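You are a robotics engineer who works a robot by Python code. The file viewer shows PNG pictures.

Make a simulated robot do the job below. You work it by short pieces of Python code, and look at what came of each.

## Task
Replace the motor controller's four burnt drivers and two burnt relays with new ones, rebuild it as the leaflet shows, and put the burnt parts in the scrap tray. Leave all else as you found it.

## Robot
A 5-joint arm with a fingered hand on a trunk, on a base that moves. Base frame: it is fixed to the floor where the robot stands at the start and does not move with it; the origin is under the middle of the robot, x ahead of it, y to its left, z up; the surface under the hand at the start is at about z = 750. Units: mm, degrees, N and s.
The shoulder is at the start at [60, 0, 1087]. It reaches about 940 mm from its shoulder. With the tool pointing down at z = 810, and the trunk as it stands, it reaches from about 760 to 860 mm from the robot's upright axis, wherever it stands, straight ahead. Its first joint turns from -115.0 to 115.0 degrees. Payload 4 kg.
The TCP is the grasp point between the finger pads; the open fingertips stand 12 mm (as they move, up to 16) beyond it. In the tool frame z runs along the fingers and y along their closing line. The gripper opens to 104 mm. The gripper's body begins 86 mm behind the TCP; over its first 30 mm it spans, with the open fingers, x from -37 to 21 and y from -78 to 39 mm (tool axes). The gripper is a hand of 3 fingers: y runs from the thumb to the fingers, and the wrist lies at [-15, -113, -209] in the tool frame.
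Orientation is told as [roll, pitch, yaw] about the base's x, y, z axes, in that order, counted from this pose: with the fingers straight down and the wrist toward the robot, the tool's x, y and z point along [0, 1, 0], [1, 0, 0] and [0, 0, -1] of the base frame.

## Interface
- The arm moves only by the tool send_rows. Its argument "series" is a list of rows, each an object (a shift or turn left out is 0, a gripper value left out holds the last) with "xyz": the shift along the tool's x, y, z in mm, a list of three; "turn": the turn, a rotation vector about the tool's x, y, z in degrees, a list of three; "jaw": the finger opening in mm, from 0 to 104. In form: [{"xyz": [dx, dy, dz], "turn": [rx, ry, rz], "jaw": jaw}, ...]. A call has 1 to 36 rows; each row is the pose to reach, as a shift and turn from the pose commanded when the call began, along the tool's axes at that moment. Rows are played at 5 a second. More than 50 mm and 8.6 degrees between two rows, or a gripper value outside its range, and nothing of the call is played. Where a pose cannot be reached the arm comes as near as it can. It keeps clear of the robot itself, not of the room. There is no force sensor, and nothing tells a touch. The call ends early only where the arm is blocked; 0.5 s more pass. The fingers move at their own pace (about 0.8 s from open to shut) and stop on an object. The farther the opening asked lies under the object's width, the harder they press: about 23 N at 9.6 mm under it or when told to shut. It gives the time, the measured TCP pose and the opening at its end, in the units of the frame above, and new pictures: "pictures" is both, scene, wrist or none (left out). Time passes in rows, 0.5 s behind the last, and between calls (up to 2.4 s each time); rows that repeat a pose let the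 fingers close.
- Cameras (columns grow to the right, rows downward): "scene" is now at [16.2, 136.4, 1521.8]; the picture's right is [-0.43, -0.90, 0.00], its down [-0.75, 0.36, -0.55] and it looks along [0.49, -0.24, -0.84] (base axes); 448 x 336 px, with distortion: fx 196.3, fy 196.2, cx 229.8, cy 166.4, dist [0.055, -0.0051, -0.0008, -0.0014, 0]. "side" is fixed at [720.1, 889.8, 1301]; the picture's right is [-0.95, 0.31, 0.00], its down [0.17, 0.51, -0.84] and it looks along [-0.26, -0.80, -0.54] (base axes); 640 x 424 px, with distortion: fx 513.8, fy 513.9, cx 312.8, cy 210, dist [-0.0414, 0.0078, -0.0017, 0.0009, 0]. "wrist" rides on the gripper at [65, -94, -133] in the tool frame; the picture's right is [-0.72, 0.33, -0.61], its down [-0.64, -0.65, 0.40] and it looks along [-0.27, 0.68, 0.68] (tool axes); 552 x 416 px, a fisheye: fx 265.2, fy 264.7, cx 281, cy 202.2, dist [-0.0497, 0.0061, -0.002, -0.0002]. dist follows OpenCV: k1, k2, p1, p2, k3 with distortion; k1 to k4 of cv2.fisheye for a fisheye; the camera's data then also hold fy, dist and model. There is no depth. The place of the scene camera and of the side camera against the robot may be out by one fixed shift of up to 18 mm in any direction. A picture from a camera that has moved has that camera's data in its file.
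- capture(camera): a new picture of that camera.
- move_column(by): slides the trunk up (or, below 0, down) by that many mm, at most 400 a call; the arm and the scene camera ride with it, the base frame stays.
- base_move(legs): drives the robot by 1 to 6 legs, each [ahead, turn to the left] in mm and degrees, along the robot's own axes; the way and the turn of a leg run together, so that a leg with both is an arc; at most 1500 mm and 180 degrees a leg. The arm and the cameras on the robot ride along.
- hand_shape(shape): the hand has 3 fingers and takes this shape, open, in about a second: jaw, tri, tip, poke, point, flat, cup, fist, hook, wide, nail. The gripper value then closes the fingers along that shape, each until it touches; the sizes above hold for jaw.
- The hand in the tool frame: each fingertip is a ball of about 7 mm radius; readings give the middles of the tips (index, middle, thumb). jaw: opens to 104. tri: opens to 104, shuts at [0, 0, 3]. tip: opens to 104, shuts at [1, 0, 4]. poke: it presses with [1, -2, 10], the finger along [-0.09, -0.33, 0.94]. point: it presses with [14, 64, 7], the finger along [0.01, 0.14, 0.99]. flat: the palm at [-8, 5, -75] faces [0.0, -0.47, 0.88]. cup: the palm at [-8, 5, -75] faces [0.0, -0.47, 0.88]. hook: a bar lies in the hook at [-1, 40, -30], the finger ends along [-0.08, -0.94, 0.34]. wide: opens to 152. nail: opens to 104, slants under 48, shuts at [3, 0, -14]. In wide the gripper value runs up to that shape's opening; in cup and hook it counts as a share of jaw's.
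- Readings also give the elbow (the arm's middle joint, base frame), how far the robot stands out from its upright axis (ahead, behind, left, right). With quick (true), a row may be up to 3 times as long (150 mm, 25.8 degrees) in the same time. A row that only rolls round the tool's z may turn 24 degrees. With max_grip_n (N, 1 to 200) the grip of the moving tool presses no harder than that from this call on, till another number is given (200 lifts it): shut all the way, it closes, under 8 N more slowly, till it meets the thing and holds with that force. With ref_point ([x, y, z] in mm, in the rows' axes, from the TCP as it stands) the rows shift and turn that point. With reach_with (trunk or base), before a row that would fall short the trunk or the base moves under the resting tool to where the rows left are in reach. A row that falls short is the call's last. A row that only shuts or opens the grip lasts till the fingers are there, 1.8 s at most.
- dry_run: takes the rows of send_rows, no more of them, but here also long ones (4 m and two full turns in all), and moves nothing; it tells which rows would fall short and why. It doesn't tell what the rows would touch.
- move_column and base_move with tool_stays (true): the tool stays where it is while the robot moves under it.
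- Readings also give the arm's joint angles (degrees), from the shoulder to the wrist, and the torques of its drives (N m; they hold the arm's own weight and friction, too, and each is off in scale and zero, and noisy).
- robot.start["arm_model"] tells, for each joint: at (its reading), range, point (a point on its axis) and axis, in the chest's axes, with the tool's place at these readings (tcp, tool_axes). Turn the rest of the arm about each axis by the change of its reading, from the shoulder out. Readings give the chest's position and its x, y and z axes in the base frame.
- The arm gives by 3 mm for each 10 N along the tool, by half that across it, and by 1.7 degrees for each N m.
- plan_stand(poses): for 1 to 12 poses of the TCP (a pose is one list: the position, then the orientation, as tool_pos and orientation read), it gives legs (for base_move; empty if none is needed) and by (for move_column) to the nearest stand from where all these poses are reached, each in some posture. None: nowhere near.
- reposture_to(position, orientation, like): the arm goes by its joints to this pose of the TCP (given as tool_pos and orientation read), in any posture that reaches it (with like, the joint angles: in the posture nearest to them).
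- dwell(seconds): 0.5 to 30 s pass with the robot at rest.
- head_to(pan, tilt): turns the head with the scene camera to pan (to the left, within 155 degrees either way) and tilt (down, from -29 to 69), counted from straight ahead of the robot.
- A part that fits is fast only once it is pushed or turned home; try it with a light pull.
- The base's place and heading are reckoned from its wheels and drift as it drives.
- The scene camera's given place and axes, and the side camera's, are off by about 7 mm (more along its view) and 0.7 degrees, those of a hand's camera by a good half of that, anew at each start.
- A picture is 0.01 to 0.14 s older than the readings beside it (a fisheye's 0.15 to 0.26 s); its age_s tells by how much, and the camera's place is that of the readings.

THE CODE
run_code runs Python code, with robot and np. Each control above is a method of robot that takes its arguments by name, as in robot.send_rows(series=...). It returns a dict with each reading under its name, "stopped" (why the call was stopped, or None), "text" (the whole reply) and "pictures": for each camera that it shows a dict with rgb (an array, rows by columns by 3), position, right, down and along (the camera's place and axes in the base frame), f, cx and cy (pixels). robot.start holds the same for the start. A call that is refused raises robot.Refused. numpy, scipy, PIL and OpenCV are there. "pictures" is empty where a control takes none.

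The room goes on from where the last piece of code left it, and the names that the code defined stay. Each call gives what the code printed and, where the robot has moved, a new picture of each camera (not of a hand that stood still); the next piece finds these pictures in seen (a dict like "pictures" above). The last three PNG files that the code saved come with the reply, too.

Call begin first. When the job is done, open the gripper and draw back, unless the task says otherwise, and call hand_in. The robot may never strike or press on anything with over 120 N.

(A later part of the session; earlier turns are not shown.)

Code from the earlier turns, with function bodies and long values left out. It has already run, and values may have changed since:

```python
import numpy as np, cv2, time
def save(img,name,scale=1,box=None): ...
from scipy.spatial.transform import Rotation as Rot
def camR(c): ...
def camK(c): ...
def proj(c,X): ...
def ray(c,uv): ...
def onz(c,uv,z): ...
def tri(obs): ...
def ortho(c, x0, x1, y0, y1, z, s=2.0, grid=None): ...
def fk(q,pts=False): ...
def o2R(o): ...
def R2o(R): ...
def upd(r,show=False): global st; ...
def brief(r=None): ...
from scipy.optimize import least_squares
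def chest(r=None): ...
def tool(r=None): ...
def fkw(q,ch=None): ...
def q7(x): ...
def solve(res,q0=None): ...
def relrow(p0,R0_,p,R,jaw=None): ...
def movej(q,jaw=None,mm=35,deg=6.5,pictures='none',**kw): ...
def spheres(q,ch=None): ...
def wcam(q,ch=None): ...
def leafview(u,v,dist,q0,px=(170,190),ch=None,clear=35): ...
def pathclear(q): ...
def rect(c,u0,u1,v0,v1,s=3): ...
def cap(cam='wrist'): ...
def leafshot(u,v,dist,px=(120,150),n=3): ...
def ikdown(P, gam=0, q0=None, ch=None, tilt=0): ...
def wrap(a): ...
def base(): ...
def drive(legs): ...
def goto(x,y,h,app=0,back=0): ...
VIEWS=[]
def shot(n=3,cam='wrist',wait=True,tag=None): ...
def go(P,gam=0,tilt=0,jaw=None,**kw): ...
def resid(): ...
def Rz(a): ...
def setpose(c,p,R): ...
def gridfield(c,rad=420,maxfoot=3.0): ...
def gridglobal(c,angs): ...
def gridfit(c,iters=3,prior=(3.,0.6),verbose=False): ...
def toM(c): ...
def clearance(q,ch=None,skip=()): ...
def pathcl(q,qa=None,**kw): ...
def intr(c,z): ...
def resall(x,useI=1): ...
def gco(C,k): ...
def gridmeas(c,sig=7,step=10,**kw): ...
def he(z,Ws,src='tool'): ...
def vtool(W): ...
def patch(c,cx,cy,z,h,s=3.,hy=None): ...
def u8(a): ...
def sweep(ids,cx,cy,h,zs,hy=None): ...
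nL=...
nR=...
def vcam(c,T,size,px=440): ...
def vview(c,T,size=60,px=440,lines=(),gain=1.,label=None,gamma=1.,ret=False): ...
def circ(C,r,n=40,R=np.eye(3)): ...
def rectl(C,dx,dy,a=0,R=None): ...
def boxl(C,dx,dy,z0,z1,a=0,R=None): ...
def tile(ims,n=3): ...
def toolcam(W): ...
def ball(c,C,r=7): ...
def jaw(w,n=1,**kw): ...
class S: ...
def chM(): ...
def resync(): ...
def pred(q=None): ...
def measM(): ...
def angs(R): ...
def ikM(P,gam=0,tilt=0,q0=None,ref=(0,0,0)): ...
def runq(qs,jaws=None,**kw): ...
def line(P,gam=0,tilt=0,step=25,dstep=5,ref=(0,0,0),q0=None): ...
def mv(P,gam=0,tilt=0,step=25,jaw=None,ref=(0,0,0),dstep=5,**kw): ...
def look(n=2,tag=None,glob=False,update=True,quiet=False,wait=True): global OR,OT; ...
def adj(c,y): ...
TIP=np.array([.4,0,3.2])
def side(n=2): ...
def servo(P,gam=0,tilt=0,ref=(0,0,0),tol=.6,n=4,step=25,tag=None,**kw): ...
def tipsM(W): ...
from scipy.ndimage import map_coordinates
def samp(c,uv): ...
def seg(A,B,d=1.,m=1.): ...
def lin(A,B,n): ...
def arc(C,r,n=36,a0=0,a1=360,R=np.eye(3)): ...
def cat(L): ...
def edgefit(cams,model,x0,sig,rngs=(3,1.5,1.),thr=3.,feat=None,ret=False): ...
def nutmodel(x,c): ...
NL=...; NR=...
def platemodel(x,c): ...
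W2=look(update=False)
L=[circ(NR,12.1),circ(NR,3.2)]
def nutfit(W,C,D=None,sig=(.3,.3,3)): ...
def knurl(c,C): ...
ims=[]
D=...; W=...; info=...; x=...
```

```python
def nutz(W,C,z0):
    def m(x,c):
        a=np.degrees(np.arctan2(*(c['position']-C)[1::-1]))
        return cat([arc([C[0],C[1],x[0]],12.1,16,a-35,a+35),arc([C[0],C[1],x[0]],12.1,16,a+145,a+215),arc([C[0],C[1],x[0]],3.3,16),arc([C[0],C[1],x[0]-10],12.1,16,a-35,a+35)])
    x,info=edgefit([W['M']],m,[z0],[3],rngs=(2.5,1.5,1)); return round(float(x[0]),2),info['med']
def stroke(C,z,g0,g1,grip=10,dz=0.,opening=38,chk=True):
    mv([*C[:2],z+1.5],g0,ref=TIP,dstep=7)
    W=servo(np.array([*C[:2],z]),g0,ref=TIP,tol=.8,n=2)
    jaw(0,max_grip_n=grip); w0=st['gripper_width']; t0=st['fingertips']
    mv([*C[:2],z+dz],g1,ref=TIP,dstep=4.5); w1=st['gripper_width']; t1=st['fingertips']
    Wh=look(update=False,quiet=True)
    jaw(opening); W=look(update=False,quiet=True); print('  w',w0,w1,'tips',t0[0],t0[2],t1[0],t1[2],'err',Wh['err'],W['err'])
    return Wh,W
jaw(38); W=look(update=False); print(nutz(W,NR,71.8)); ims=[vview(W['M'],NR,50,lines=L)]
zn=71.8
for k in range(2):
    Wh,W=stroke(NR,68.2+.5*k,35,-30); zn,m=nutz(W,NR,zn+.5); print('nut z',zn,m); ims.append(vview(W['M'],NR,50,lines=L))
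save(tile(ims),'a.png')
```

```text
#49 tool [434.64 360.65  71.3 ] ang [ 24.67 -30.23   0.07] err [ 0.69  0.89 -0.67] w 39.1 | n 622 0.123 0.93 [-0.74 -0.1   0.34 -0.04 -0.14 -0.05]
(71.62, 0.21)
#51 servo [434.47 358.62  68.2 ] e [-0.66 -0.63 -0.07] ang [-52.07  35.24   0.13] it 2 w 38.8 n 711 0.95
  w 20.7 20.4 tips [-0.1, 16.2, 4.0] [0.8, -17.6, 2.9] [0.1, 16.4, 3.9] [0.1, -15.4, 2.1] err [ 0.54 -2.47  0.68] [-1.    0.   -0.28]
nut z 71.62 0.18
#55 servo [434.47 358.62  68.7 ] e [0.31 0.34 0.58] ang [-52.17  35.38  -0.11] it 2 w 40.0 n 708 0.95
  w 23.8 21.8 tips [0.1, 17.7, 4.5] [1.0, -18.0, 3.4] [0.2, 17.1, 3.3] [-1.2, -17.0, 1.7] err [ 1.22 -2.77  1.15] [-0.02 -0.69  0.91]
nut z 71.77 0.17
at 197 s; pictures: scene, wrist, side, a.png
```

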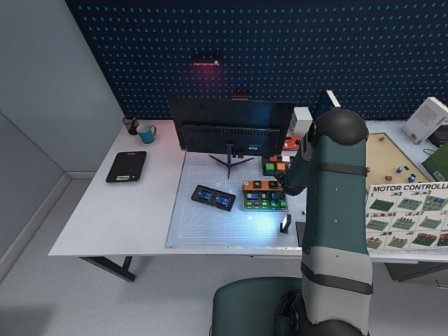

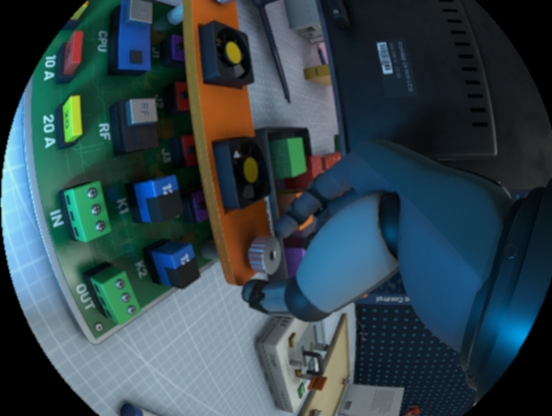

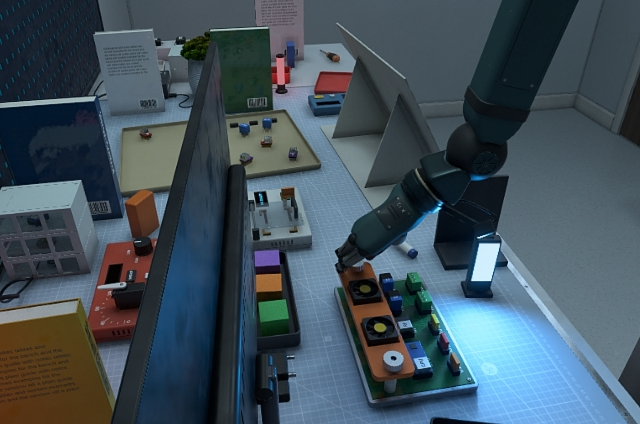

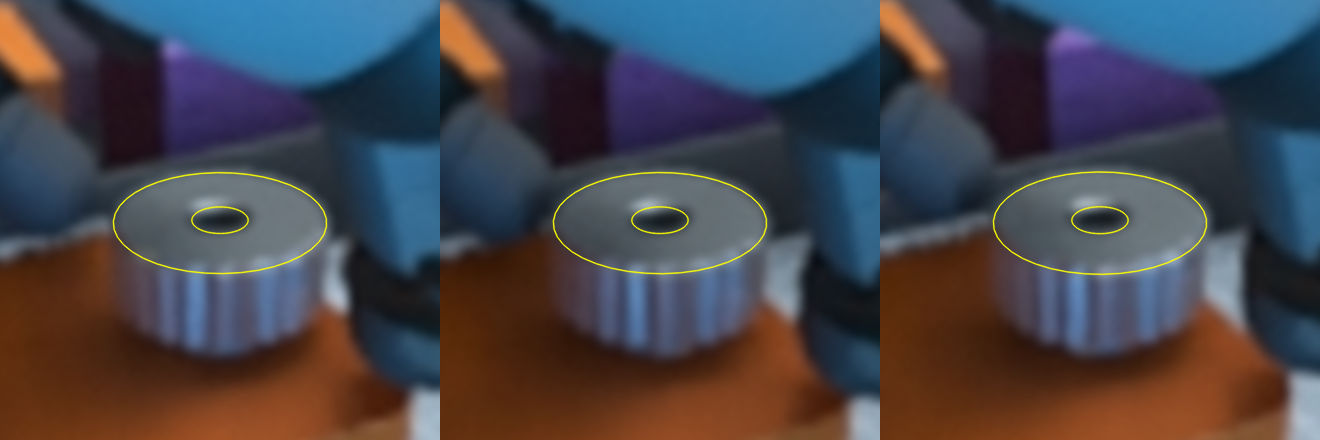

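```python
def unwrap(c,C,a0,a1,z0=-12,z1=2,r=12.,s=6):
    t=np.radians(np.arange(a0,a1,1/s)); zs=C[2]+np.arange(z1,z0,-.15)
    T,Z=np.meshgrid(t,zs); X=np.stack([C[0]+r*np.cos(T),C[1]+r*np.sin(T),Z],-1)
    uv=proj(c,X).astype(np.float32); return cv2.remap(c['rgbf'],uv[...,0],uv[...,1],cv2.INTER_LANCZOS4)
W=servo(np.array([*NR[:2],67.8]),-8,ref=TIP,tol=.8,n=2); rows=[]
def rec(W,lab):
    im=u8(unwrap(W['M'],NR,80,220)*1.5); cv2.putText(im,lab,(3,14),0,.5,(255,255,0),1); rows.append(im)
rec(W,'open')
jaw(0,max_grip_n=15)
for g in (-8,-11,-14,-17,-20,-23,-26):
    mv([*NR[:2],67.8],g,ref=TIP); W=look(update=False,quiet=True); rec(W,'%.1f'%angs(W['R'])[0]); print(angs(W['R']),st['fingertips'],st['gripper_width'])
for dz in (1.5,3):
    mv([*NR[:2],67.8+dz],-26,ref=TIP); W=look(update=False); rec(W,'up %.1f'%dz); print(nutz(W,NR,71.7+dz/2),st['fingertips'])
save(np.vstack(rows),'a.png')
```

```text
#58 servo [434.47 358.62  67.8 ] e [0.07 0.33 0.56] ang [-0.75 -8.05 -0.03] it 1 w 40.1 n 1001 0.96
[-0.69 -8.11  0.05] [[0.0, 16.0, 4.4], [-9.5, -2.0, -59.5], [-0.1, -17.1, 2.8]] 18.9
[  3.17 -11.01   0.12] [[0.0, 16.0, 4.4], [-9.5, -2.0, -59.5], [0.5, -17.1, 2.7]] 18.9
[  7.13 -14.06  -0.07] [[0.0, 16.0, 4.4], [-9.5, -2.0, -59.5], [1.7, -17.1, 3.0]] 18.8
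[ 10.57 -16.88   0.1 ] [[0.0, 16.0, 4.4], [-9.5, -2.0, -59.5], [1.9, -16.7, 0.9]] 19.1
[ 14.48 -20.1    0.  ] [[0.9, 11.4, 3.4], [-9.5, -2.0, -59.5], [-4.9, -13.5, 1.1]] 17.5
[ 17.83 -23.18   0.02] [[0.9, 11.4, 3.4], [-9.5, -2.0, -59.5], [-3.7, -14.0, 1.4]] 17.1
[ 20.54 -26.06   0.18] [[1.1, 12.6, 3.0], [-9.5, -2.0, -59.5], [-2.6, -13.1, 1.9]] 15.7
#66 tool [435.25 358.    71.03] ang [ 20.52 -26.01   0.13] err [ 1.15 -1.59 -1.33] w 16.0 | n 719 0.116 0.93 [-0.61  0.09  0.4  -0.06 -0.07 -0.02]
(71.95, 0.18) [[1.1, 12.6, 3.0], [-9.5, -2.0, -59.5], [-2.6, -13.1, 1.9]]
#67 tool [435.26 358.11  71.48] ang [ 20.51 -25.94   0.05] err [ 1.16 -1.48 -2.37] w 16.4 | n 720 0.116 0.93 [-0.33  0.88  0.47 -0.04 -0.09 -0.02]
(71.96, 0.2) [[1.1, 12.6, 3.0], [-9.5, -2.0, -59.5], [-2.6, -13.1, 1.9]]
at 211 s; pictures: scene, wrist, side, a.png
```

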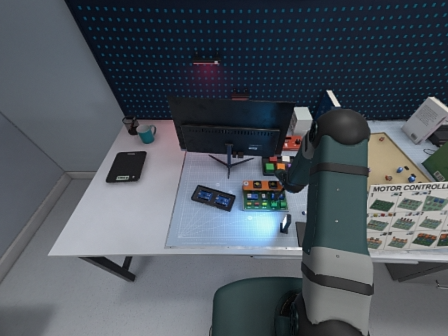

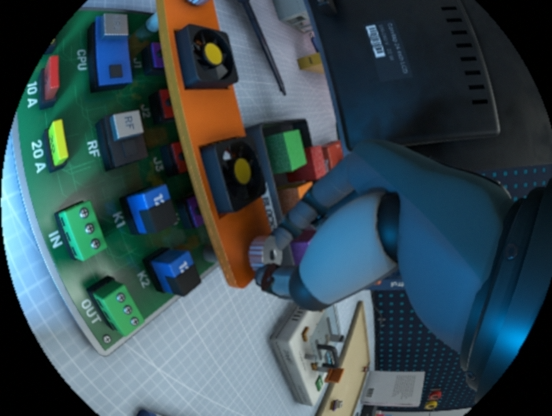

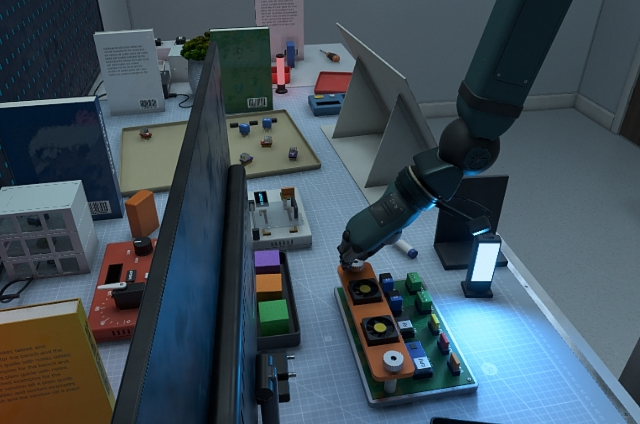

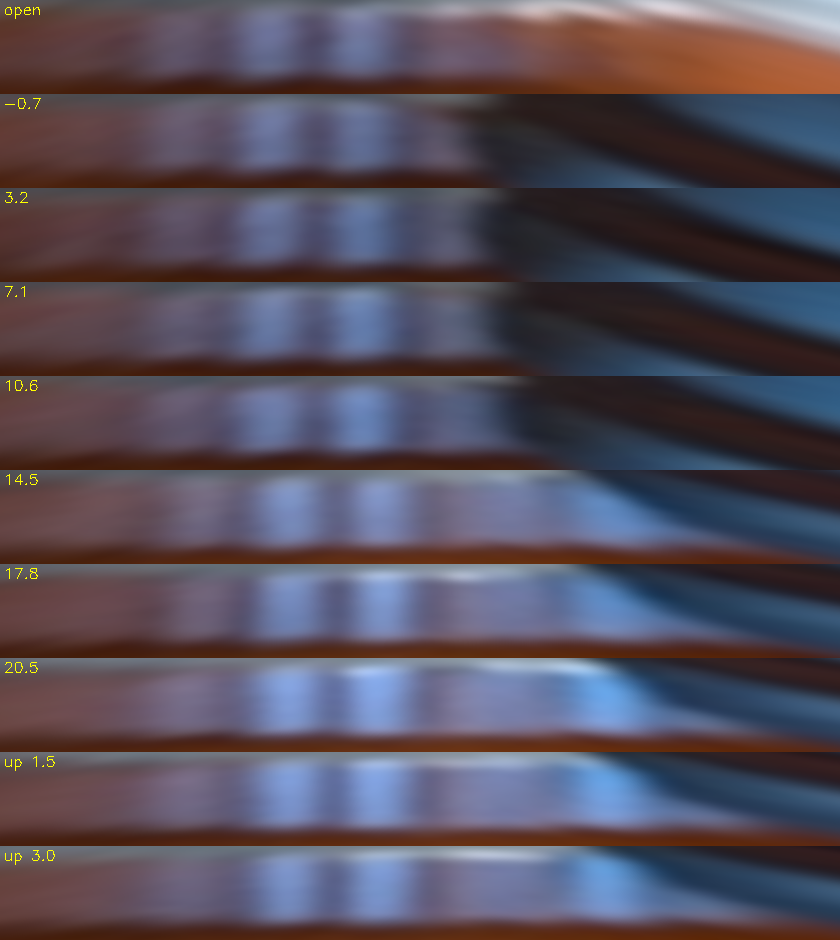

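```python
ims=[]
for i in (59,62,63,67):
    W=VIEWS[i]; T=tipsM(W); print(i,T[0]-NR,T[2]-NR,W['p'])
    ims.append(vview(W['M'],NR,60,lines=[ball(W['M'],t,6) for t in (T[0],T[2])],gamma=.6,label=i))
D=side(); ims.append(vview(D,NR,70,lines=[ball(D,t,6) for t in (T[0],T[2])],gamma=.6)); ims.append(vview(W['M'],NR,60,gamma=.6))
save(tile(ims),'a.png')
```

```text
59 [16.48 -0.61 -4.37] [-16.62  -0.08  -2.8 ] [434.95 358.82  71.3 ]
62 [15.88  1.41 -4.16] [-16.79  -1.8   -1.42] [434.38 358.35  71.35]
63 [12.46  2.39 -4.56] [-10.49  -8.34  -0.41] [435.81 358.47  70.27]
67 [12.71  3.6  -3.02] [-10.37  -8.07  -0.43] [435.26 358.11  71.48]
at 211 s; pictures: a.png
```

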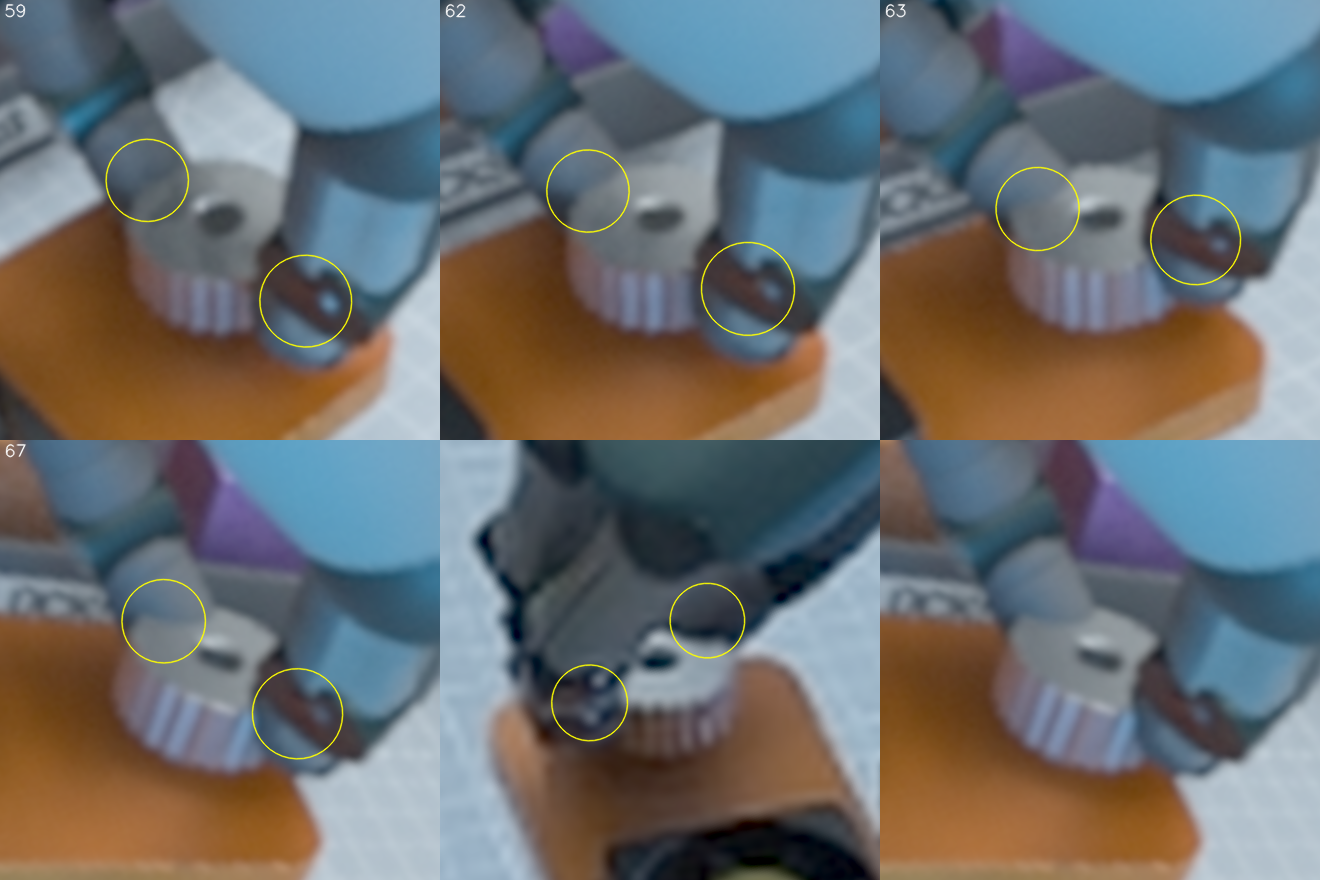

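```python
jaw(38); mv([*NR[:2],69.5],-32,ref=TIP); W=look(update=False,quiet=True); zn,m=nutz(W,NR,71.9); print(zn,m); ims=[vview(W['M'],NR,50,lines=L)]
for k in range(4):
    Wh,W=stroke(NR,67.6,40,-32,grip=12); zn,m=nutz(W,NR,zn+.2); print('nut z',zn,m); ims.append(vview(W['M'],NR,50,lines=L))
ims.append(vview(Wh['M'],NR,50,lines=L))
save(tile(ims),'a.png')
```

```text
71.74 0.28
#70 servo [434.47 358.62  67.6 ] e [0.   0.59 0.07] ang [-55.28  40.31   0.07] it 2 w 39.7 n 718 0.96
  w 15.9 11.3 tips [0.0, 12.7, 3.9] [-0.2, -16.2, 2.6] [0.8, 12.2, 3.8] [-2.8, -15.7, 1.9] err [ 1.56 -0.29 -0.01] [-0.42  0.46 -0.68]
nut z 72.01 0.3
#73 servo [434.47 358.62  67.6 ] e [-0.1   0.5  -0.09] ang [-55.13  39.87  -0.18] it 1 w 39.7 n 717 0.95
  w 15.4 4.5 tips [1.4, 14.0, 3.4] [0.3, -15.1, 3.5] [0.0, 10.5, 5.0] [-4.6, -10.6, 2.0] err [ 4.28 -2.26  0.45] [-0.74  0.39 -0.56]
nut z 72.14 0.37
#76 servo [434.47 358.62  67.6 ] e [-0.24 -0.03 -0.13] ang [-55.23  40.08   0.02] it 1 w 39.7 n 726 0.96
  w 19.0 17.0 tips [1.0, 15.1, 3.5] [0.6, -18.5, 3.2] [-0.3, 15.7, 5.8] [1.2, -17.3, 1.9] err [ 1.83  0.08 -0.13] [ 0.4   0.14 -1.03]
nut z 72.39 0.44
#80 servo [434.47 358.62  67.6 ] e [0.25 0.51 0.53] ang [-55.26  40.11  -0.15] it 2 w 35.1 n 721 0.95
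  w 15.0 15.1 tips [1.1, 15.4, 4.8] [0.9, -18.3, 3.8] [0.1, 15.8, 4.7] [1.3, -17.2, 2.8] err [ 2.31 -0.84  0.58] [-0.51  0.11 -0.57]
nut z 72.54 0.49
at 277 s; pictures: scene, wrist, side, a.png
```

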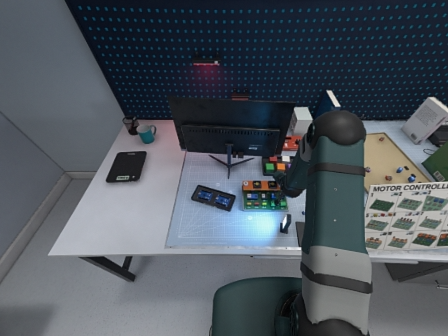

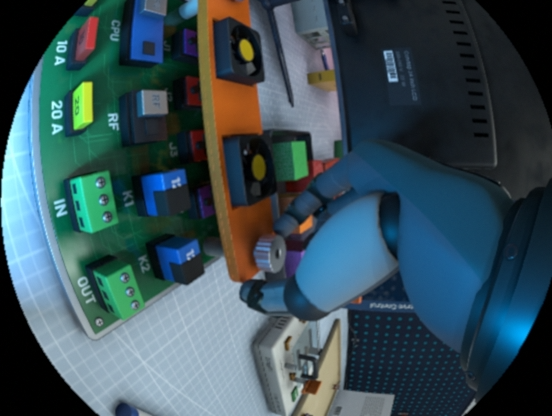

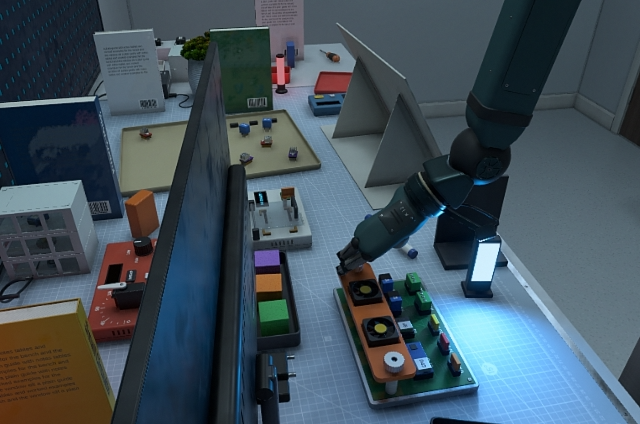

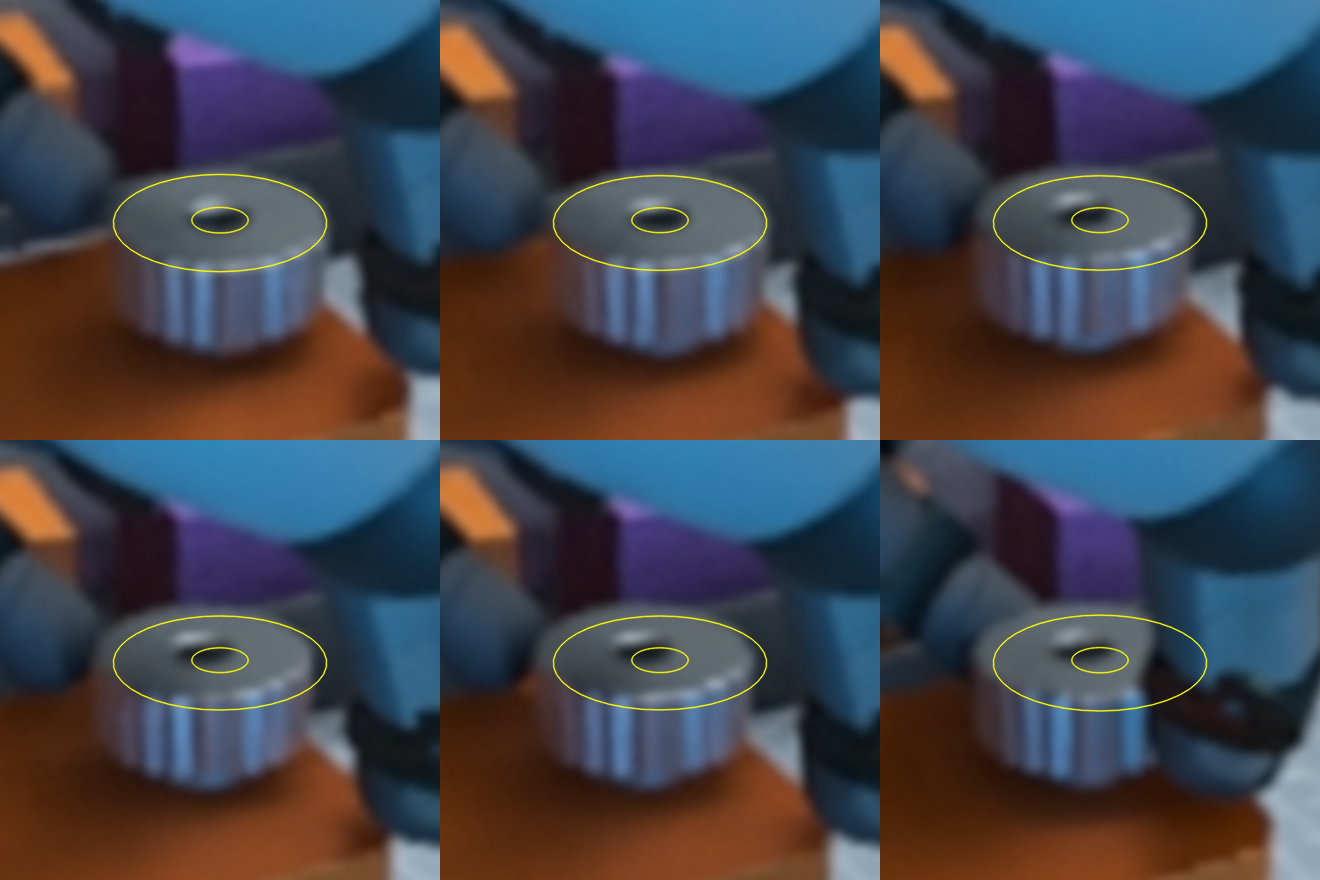

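```python
BO=np.r_[((NL+NR)/2)[:2],0]; BA=-0.60
class Pose2:
    def __init__(s,x,y,a): s.x,s.y,s.a=x,y,a
    def __call__(s,X): return np.asarray(X,float)@Rz(s.a).T+[s.x,s.y,0]
    def inv(s,X): return (np.asarray(X,float)-[s.x,s.y,0])@Rz(s.a)
    def __repr__(s): return 'Pose(%.2f,%.2f,%.2f)'%(s.x,s.y,s.a)
B0=Pose2(BO[0],BO[1],BA); B=B0
def bcam(c,Bp=None):
    Bp=Bp or B; return setpose(c,Bp.inv(c['position']),Rz(Bp.a).T@camR(c))
im=ortho(bcam(VIEWS[34]['M'],B0),-135,45,-125,125,14.1,4.5,10)
save(im,'a.png')
ims=[]
for i in (71,74,77):
    W=VIEWS[i]; T=tipsM(W); print(i,T[0]-NR,T[2]-NR,W['st']['gripper_width'])
    ims.append(vview(W['M'],NR,60,lines=[ball(W['M'],t,6) for t in (T[0],T[2])],gamma=.6,label=i))
save(tile(ims),'b.png')
```

```text
71 [12.51  5.1  -4.44] [-11.64  -9.02  -0.95] 11.3
74 [14.33  1.16 -4.49] [ -3.63 -11.42   0.46] 3.6
77 [16.8   5.25 -5.63] [-14.28  -6.34  -3.23] 17.0
at 277 s; pictures: a.png, b.png
```

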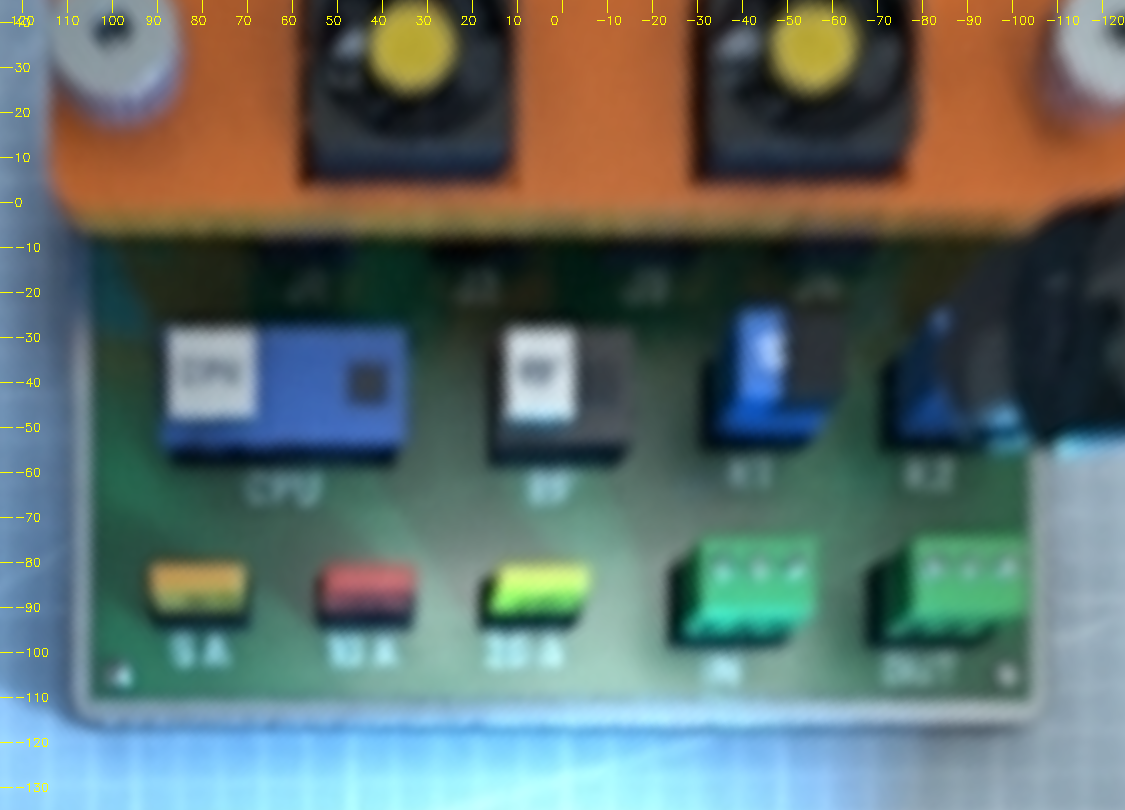

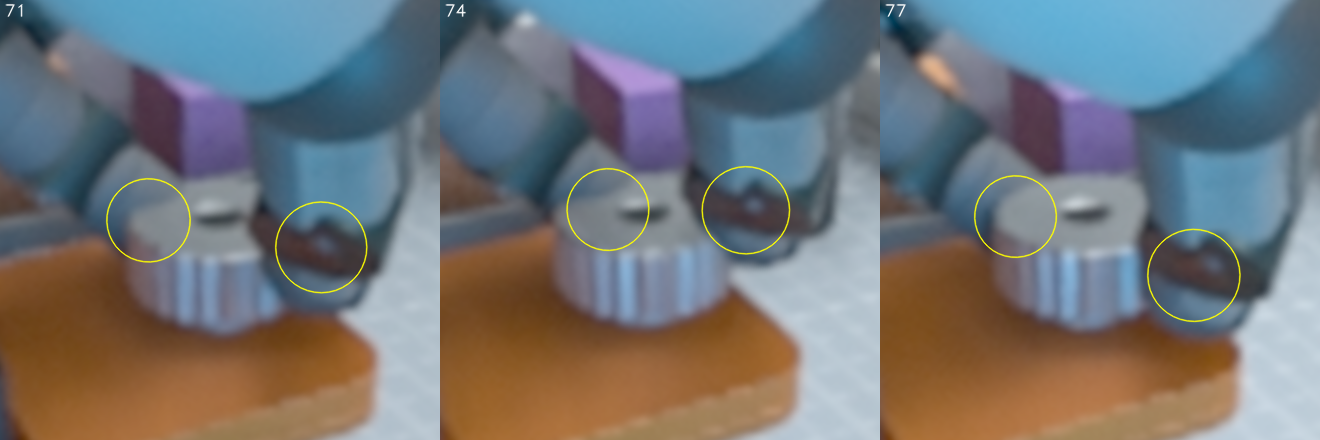

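```python
REFV=[0,1,2,5,7,9,15,30,33,34,39]
PD=[('5A',-100,80.5,5,9,14.1),('10A',-100,44.5,5,10,14.1),('20A',-100,8.5,5,10,14.1),('IN',-103.5,-35.5,4.5,7,14.1),('OUT',-103.5,-79.5,4.5,10,14.1),('CPU',-64,62,5,10,14.1),('RF',-64,2.5,5,7,14.1),('K1',-60.5,-42,4.5,7,14.1),('K2',-60.5,-81,4.5,7,14.1),
    ('cpu',-45,78,7,8,26),('chip',-45,45,7,7,24),('rf',-45,7,7,7,26),('in',-90,-35,5,11,34),('out',-90,-79,5,11,34)]
def hp(a): 
    g=a.mean(-1) if a.ndim==3 else a
    g=np.log(np.maximum(g,0)+15); return (cv2.GaussianBlur(g,(0,0),1)-cv2.GaussianBlur(g,(0,0),9)).astype(np.float32)
def pget(c,x,y,z,hx,hy,m=0,s=3):
    e=6; a=hp(patch(c,x,y,z,hx+m+e,s,hy+m+e)); return a[e*s:-e*s,e*s:-e*s]
PT_=[]
for nm,x,y,hx,hy,z in PD:
    hx=np.ceil(hx); cams=[bcam(VIEWS[i]['M'],B0) for i in REFV]; best=None
    for zz in ([z] if z<15 else np.arange(z-6,z+6,.25)):
        A=np.array([pget(c,x,y,zz,hx,hy) for c in cams]); F=A.reshape(len(A),-1); F=F-F.mean(1)[:,None]; F/=np.linalg.norm(F,axis=1)[:,None]+1e-9
        C=F@F.T; sc=np.sort(C,1)[:,-6:-1].mean(1); good=np.argsort(sc)[-5:]; val=sc[good].mean()
        if best is None or val>best[0]: best=(val,zz,F[good].mean(0).reshape(A.shape[1:]).astype(np.float32),[REFV[g] for g in good])
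    PT_.append((nm,x,y,hx,hy,best[1],best[2])); print(nm,round(float(best[0]),2),best[1],best[3])
def peak(r):
    i,j=np.unravel_index(np.argmax(r),r.shape)
    if i in(0,r.shape[0]-1) or j in(0,r.shape[1]-1): return None
    f=lambda a,b,c:(a-c)/(2*(a-2*b+c)-1e-12)
    return i+f(*r[i-1:i+2,j]),j+f(*r[i,j-1:j+2]),r[i,j]
def boardfit(cams,Bp=None,m=5,prior=(3,3,1.5),verbose=False):
    Bp=Bp or B
    if isinstance(cams,dict): cams=[cams]
    Bi=Bp
    for mm in (m,2):
        ob=[]
        for c in cams:
            cb=bcam(c,Bp)
            for nm,x,y,hx,hy,z,T in PT_:
                pk=peak(cv2.matchTemplate(pget(cb,x,y,z,hx,hy,mm),T,cv2.TM_CCOEFF_NORMED))
                if pk and pk[2]>.7:
                    ob.append((np.array([x,y,z]),Bp([x-(pk[0]/3-mm),y-(pk[1]/3-mm),z]),(.12 if c['model']=='fisheye' else .3)*(1+max(0,.92-pk[2])*8)*(1 if z<15 else 1.5),nm,pk[2]))
        if len(ob)<3: return Bi,dict(n=len(ob))
        X=np.array([o[0] for o in ob]); Y=np.array([o[1] for o in ob]); sg=np.array([o[2] for o in ob])
        x0=np.array([Bi.x,Bi.y,Bi.a]); x=np.array([Bp.x,Bp.y,Bp.a])
        for fs in (8,1.5):
            s=least_squares(lambda v:np.r_[((Pose2(*v)(X)-Y)[:,:2]/sg[:,None]).ravel(),(v-x0)/prior],x,loss='cauchy',f_scale=fs); x=s.x
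        Bp=Pose2(*x)
    r=(Bp(X)-Y)[:,:2]
    if verbose: print([(o[3],round(float(o[4]),2),np.round(e,1).tolist()) for o,e in zip(ob,r)])
    return Bp,dict(n=len(ob),med=round(float(np.median(np.abs(r))),2))
for i in (9,34,39,42,49,53,57,68,72,75,78,82): print(i,*boardfit(VIEWS[i]['M'],B0))
print(boardfit(side(),B0))
```

```text
5A 0.94 14.1 [33, 5, 2, 0, 9]
10A 0.95 14.1 [2, 9, 30, 15, 0]
20A 0.92 14.1 [30, 15, 2, 9, 0]
IN 0.79 14.1 [34, 5, 33, 9, 0]
OUT 0.77 14.1 [39, 1, 30, 15, 34]
CPU 0.94 14.1 [2, 0, 1, 30, 15]
RF 0.93 14.1 [1, 5, 2, 30, 15]
K1 0.89 14.1 [39, 1, 0, 15, 30]
K2 0.85 14.1 [39, 34, 30, 9, 15]
cpu 0.96 31.75 [30, 1, 15, 33, 9]
chip 0.97 29.0 [30, 33, 15, 1, 9]
rf 0.95 31.75 [39, 33, 9, 30, 15]
in 0.87 38.75 [2, 1, 15, 30, 0]
out 0.89 39.5 [7, 30, 15, 1, 0]
9 Pose(435.60,452.15,-0.72) {'n': 13, 'med': 0.07}
34 Pose(435.95,452.21,-0.65) {'n': 14, 'med': 0.14}
39 Pose(435.63,452.06,-0.82) {'n': 6, 'med': 0.09}
42 Pose(435.77,451.88,-0.91) {'n': 6, 'med': 0.09}
49 Pose(435.56,451.95,-0.73) {'n': 12, 'med': 0.13}
53 Pose(435.65,451.88,-0.75) {'n': 12, 'med': 0.14}
57 Pose(435.72,452.16,-0.70) {'n': 12, 'med': 0.08}
68 Pose(435.66,452.12,-0.67) {'n': 11, 'med': 0.1}
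72 Pose(435.63,452.11,-0.69) {'n': 11, 'med': 0.11}
75 Pose(436.06,453.65,-0.12) {'n': 11, 'med': 0.1}
78 Pose(436.04,453.72,-0.12) {'n': 11, 'med': 0.09}
82 Pose(436.02,453.61,-0.14) {'n': 11, 'med': 0.1}
(Pose(435.45,452.30,-0.60), {'n': 2})
at 277 s; pictures: none, as the robot has not moved
```

```python
Bb=Pose2(435.68,452.1,-0.70); NRb=Bb.inv(NR); NLb=Bb.inv(NL); print(NRb,NLb)
B=Pose2(436.03,453.66,-0.13)
def nutpose(W,C,z0):
    def m(x,c):
        R=Rot.from_rotvec([x[3],x[4],0],degrees=True).as_matrix(); a=np.degrees(np.arctan2(*(c['position']-C)[1::-1])); T=x[:3]
        return cat([arc(T,12.1,20,a-60,a+20,R),arc(T,12.1,16,a+145,a+215,R),arc(T,3.3,16,R=R),arc(T-10*R[:,2],12.1,20,a-60,a+20,R)])
    x,info=edgefit([W['M']],m,[C[0],C[1],z0,0,0],[.5,.5,3,10,10],rngs=(2.5,1.5,1)); return x,info
def stroke2(Nb,zn,g0,g1,grip=8,below=4.2,opening=38,dz=0,ims=None,safe=True):
    global B
    C=B(Nb); z=max(zn-below,67.3)
    mv([*C[:2],z+1.],g0,ref=TIP,dstep=7)
    for i in range(3):
        mv([*C[:2],z],g0,ref=TIP); W=look(quiet=True,n=1); e=W['p']+W['R']@TIP-[*C[:2],z]
        if np.abs(e).max()<.8: break
    jaw(0,max_grip_n=grip); w0=st['gripper_width']
    mv([*C[:2],z+dz],g1,ref=TIP,dstep=4.5); w1=st['gripper_width']; t1=np.array(st['fingertips'])
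    Wh=look(update=False,quiet=True); Bn,bi=boardfit(Wh['M'])
    xh,ih=nutpose(Wh,Bn(Nb),zn)
    if ims is not None: ims.append(vview(Wh['M'],[*Bn(Nb)[:2],zn],50,330,lines=[circ([*Bn(Nb)[:2],zn],12.1)]))
    print('w',w0,w1,'tipx',t1[[0,2],0],'gap %.1f'%np.linalg.norm(t1[0]-t1[2]),'err',Wh['err'],'held z %.2f'%xh[2],'tilt',xh[3:],ih['med'],end=' ')
    if safe and (np.hypot(*xh[3:])>4 or abs(xh[2]-zn)>1.2 or ih['med']>.4): print('HOLD'); return None
    jaw(opening); W=look(update=False,quiet=True); B,bi=boardfit(W['M']); zn,m=nutz(W,B(Nb),zn); print('| z',zn,m,B,bi['n'])
    return zn
zR,m=nutz(VIEWS[82],B(NRb),72.4); print(zR,m)
ims=[]
for k in range(4):
    z_=stroke2(NRb,zR,40,-32,ims=ims)
    if z_ is None: break
    zR=z_
save(tile(ims,4),'a.png')
```

```text
[ -0.07 -93.49  71.33] [-0.39 93.88 71.32]
72.59 0.22
w 23.3 23.6 tipx [ 0.  -0.1] gap 34.8 err [-0.7  -0.47  0.06] held z 72.33 tilt [ 0.86 -2.54] 0.2 | z 72.73 0.24 Pose(436.10,453.66,-0.12) 11
w 20.8 18.2 tipx [-0.4 -0.4] gap 34.4 err [ 0.57 -0.51 -0.22] held z 72.61 tilt [ 1.21 -2.21] 0.15 | z 73.01 0.24 Pose(436.04,453.69,-0.10) 11
w 20.4 19.6 tipx [ 0.2 -0.6] gap 35.0 err [ 0.15  0.2  -0.53] held z 72.98 tilt [ 1.37 -1.25] 0.19 | z 73.11 0.29 Pose(436.11,453.57,-0.17) 11
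w 23.3 20.6 tipx [-0.1 -0.4] gap 34.6 err [ 0.21 -0.46  0.52] held z 72.56 tilt [ 0.67 -2.63] 0.2 | z 73.27 0.22 Pose(436.03,453.68,-0.11) 11
at 339 s; pictures: scene, wrist, side, a.png
```

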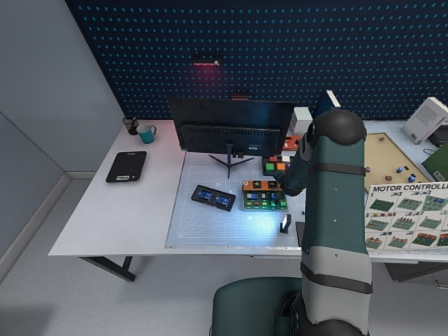

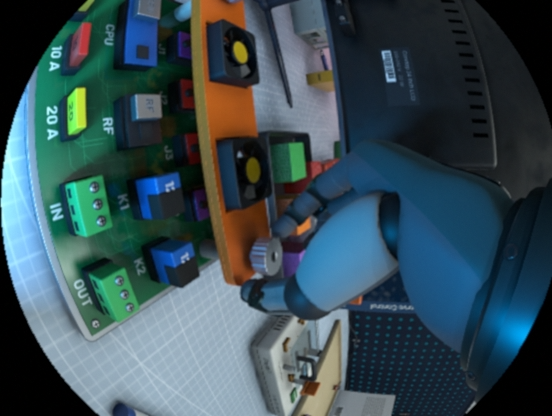

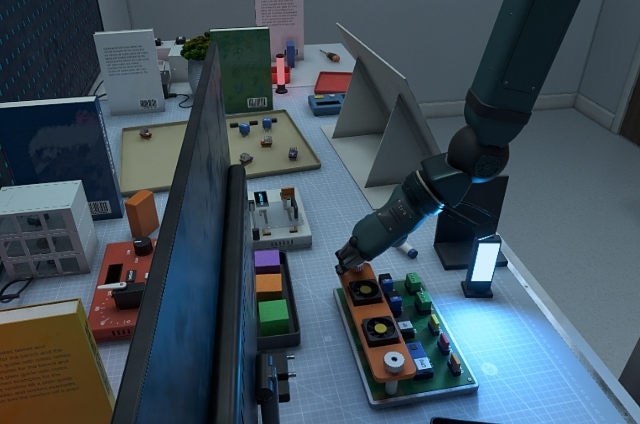

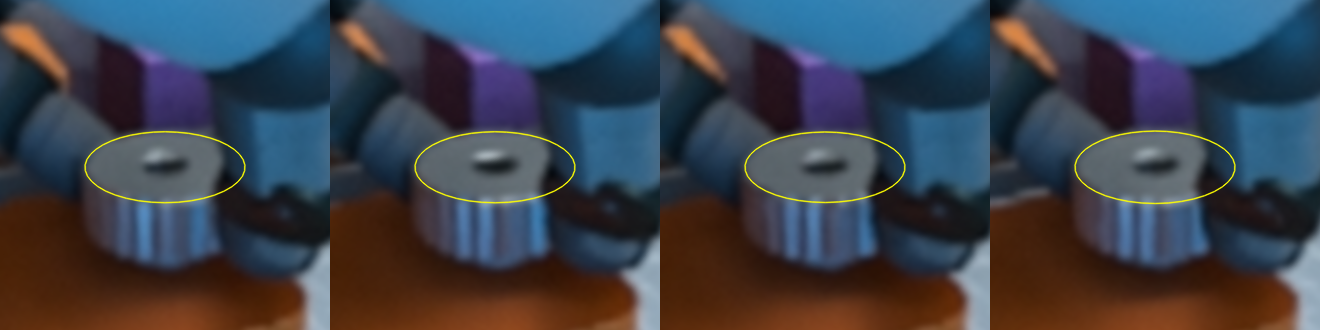

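```python
ims=[]; t0=time.time()
for k in range(8):
    z_=stroke2(NRb,zR,40,-32,ims=ims,below=4.6,dz=.2)
    if z_ is None: break
    zR=z_
save(tile(ims,4),'a.png'); print(time.time()-t0)
```

```text
w 22.6 21.4 tipx [0.7 0.8] gap 34.0 err [ 0.48 -1.19  0.85] held z 73.08 tilt [ 1.29 -2.43] 0.18 | z 73.4 0.2 Pose(436.04,453.74,-0.12) 11
w 21.3 20.8 tipx [ 1.5 -0.3] gap 34.0 err [ 0.33 -0.06  0.68] held z 73.04 tilt [ 2.17 -2.66] 0.2 | z 73.56 0.25 Pose(436.04,453.65,-0.12) 11
w 17.9 19.3 tipx [-0.3  0. ] gap 35.1 err [-0.06  0.56  0.19] held z 73.36 tilt [ 1.15 -2.34] 0.2 | z 73.86 0.21 Pose(436.03,453.70,-0.12) 11
w 23.1 21.4 tipx [0.2 0.5] gap 35.0 err [0.51 0.38 0.06] held z 73.81 tilt [ 1.3  -2.05] 0.18 | z 74.01 0.23 Pose(436.06,453.65,-0.13) 11
w 21.6 19.3 tipx [0.3 0.4] gap 34.7 err [ 0.82 -0.99  1.45] held z 73.80 tilt [ 1.07 -2.3 ] 0.2 | z 74.24 0.17 Pose(436.03,453.68,-0.12) 11
w 21.3 21.3 tipx [-0.1 -1.2] gap 35.1 err [ 0.29  1.07 -0.55] held z 73.76 tilt [ 0.2  -1.95] 0.2 | z 74.41 0.22 Pose(435.99,453.54,-0.14) 11
w 20.1 20.4 tipx [0.5 0.6] gap 33.2 err [0.51 0.87 0.13] held z 74.30 tilt [ 1.21 -2.27] 0.18 | z 74.56 0.15 Pose(435.96,453.45,-0.19) 12
w 19.4 19.2 tipx [ 0.1 -0.5] gap 33.2 err [ 0.36 -0.13  0.11] held z 74.45 tilt [ 0.57 -2.12] 0.17 | z 74.8 0.23 Pose(436.02,453.68,-0.12) 11
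367.14943766593933
at 462 s; pictures: scene, wrist, side, a.png
```

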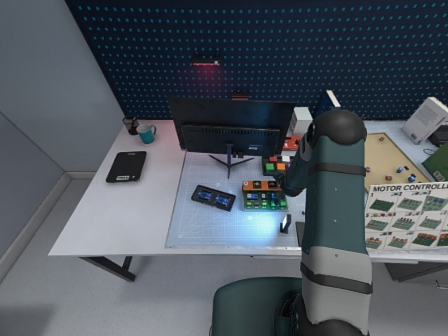

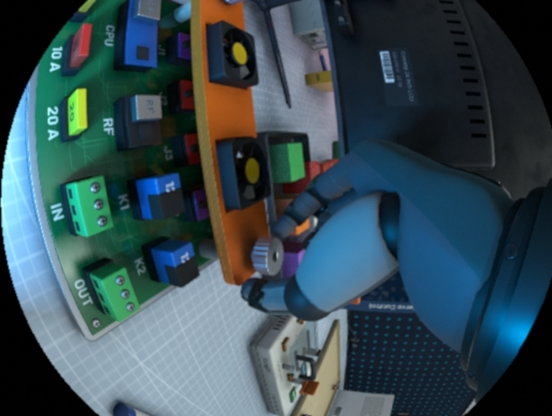

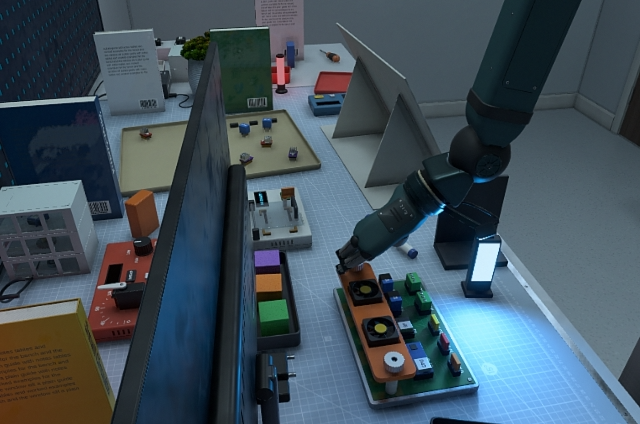

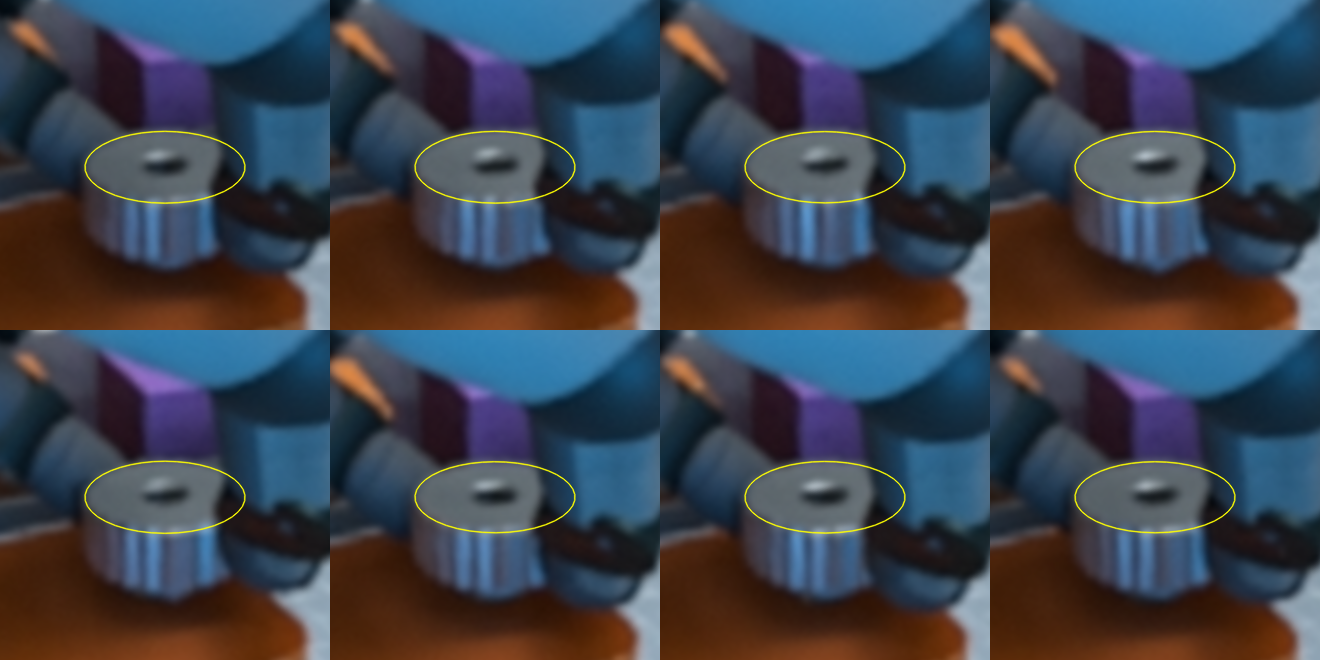

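```python
ims=[vview(VIEWS[i]['M'],C,16,330,lines=[(circ([C[0],C[1],z],2.),col) for z,col in ((69,(255,0,0)),(67,(255,255,0)),(65,(0,255,0)))],label=i) for i,C in ((2,NL),(6,NL),(11,NR),(39,NR))]
save(tile(ims,4),'b.png')
ims=[]; t0=time.time()
for k in range(8):
    z_=stroke2(NRb,zR,40,-32,ims=ims,below=4.8,dz=.2)
    if z_ is None: break
    zR=z_
save(tile(ims,4),'a.png'); print(time.time()-t0)
```

```text
w 19.5 18.8 tipx [0.  0.2] gap 34.8 err [ 0.46 -0.48  0.91] held z 74.37 tilt [ 1.5  -2.75] 0.2 | z 74.97 0.13 Pose(436.04,453.65,-0.14) 11
w 20.6 20.8 tipx [ 0.2 -0.5] gap 33.9 err [-0.23 -0.1   0.55] held z 75.00 tilt [ 1.89 -2.56] 0.14 | z 75.2 0.1 Pose(435.95,453.63,-0.21) 11
w 22.0 22.5 tipx [-0.1 -0.1] gap 34.4 err [-0.13  0.15  0.94] held z 75.64 tilt [-3.14  1.78] 0.15 | z 75.69 0.45 Pose(435.84,453.57,-0.16) 9
w 16.5 0.2 tipx [ 2.3 -1. ] gap 9.3 err [-0.26 -0.5  -3.16] held z 74.68 tilt [-5.74  4.48] 0.17 HOLD
177.89682054519653
at 526 s; pictures: scene, wrist, side, b.png, a.png
```

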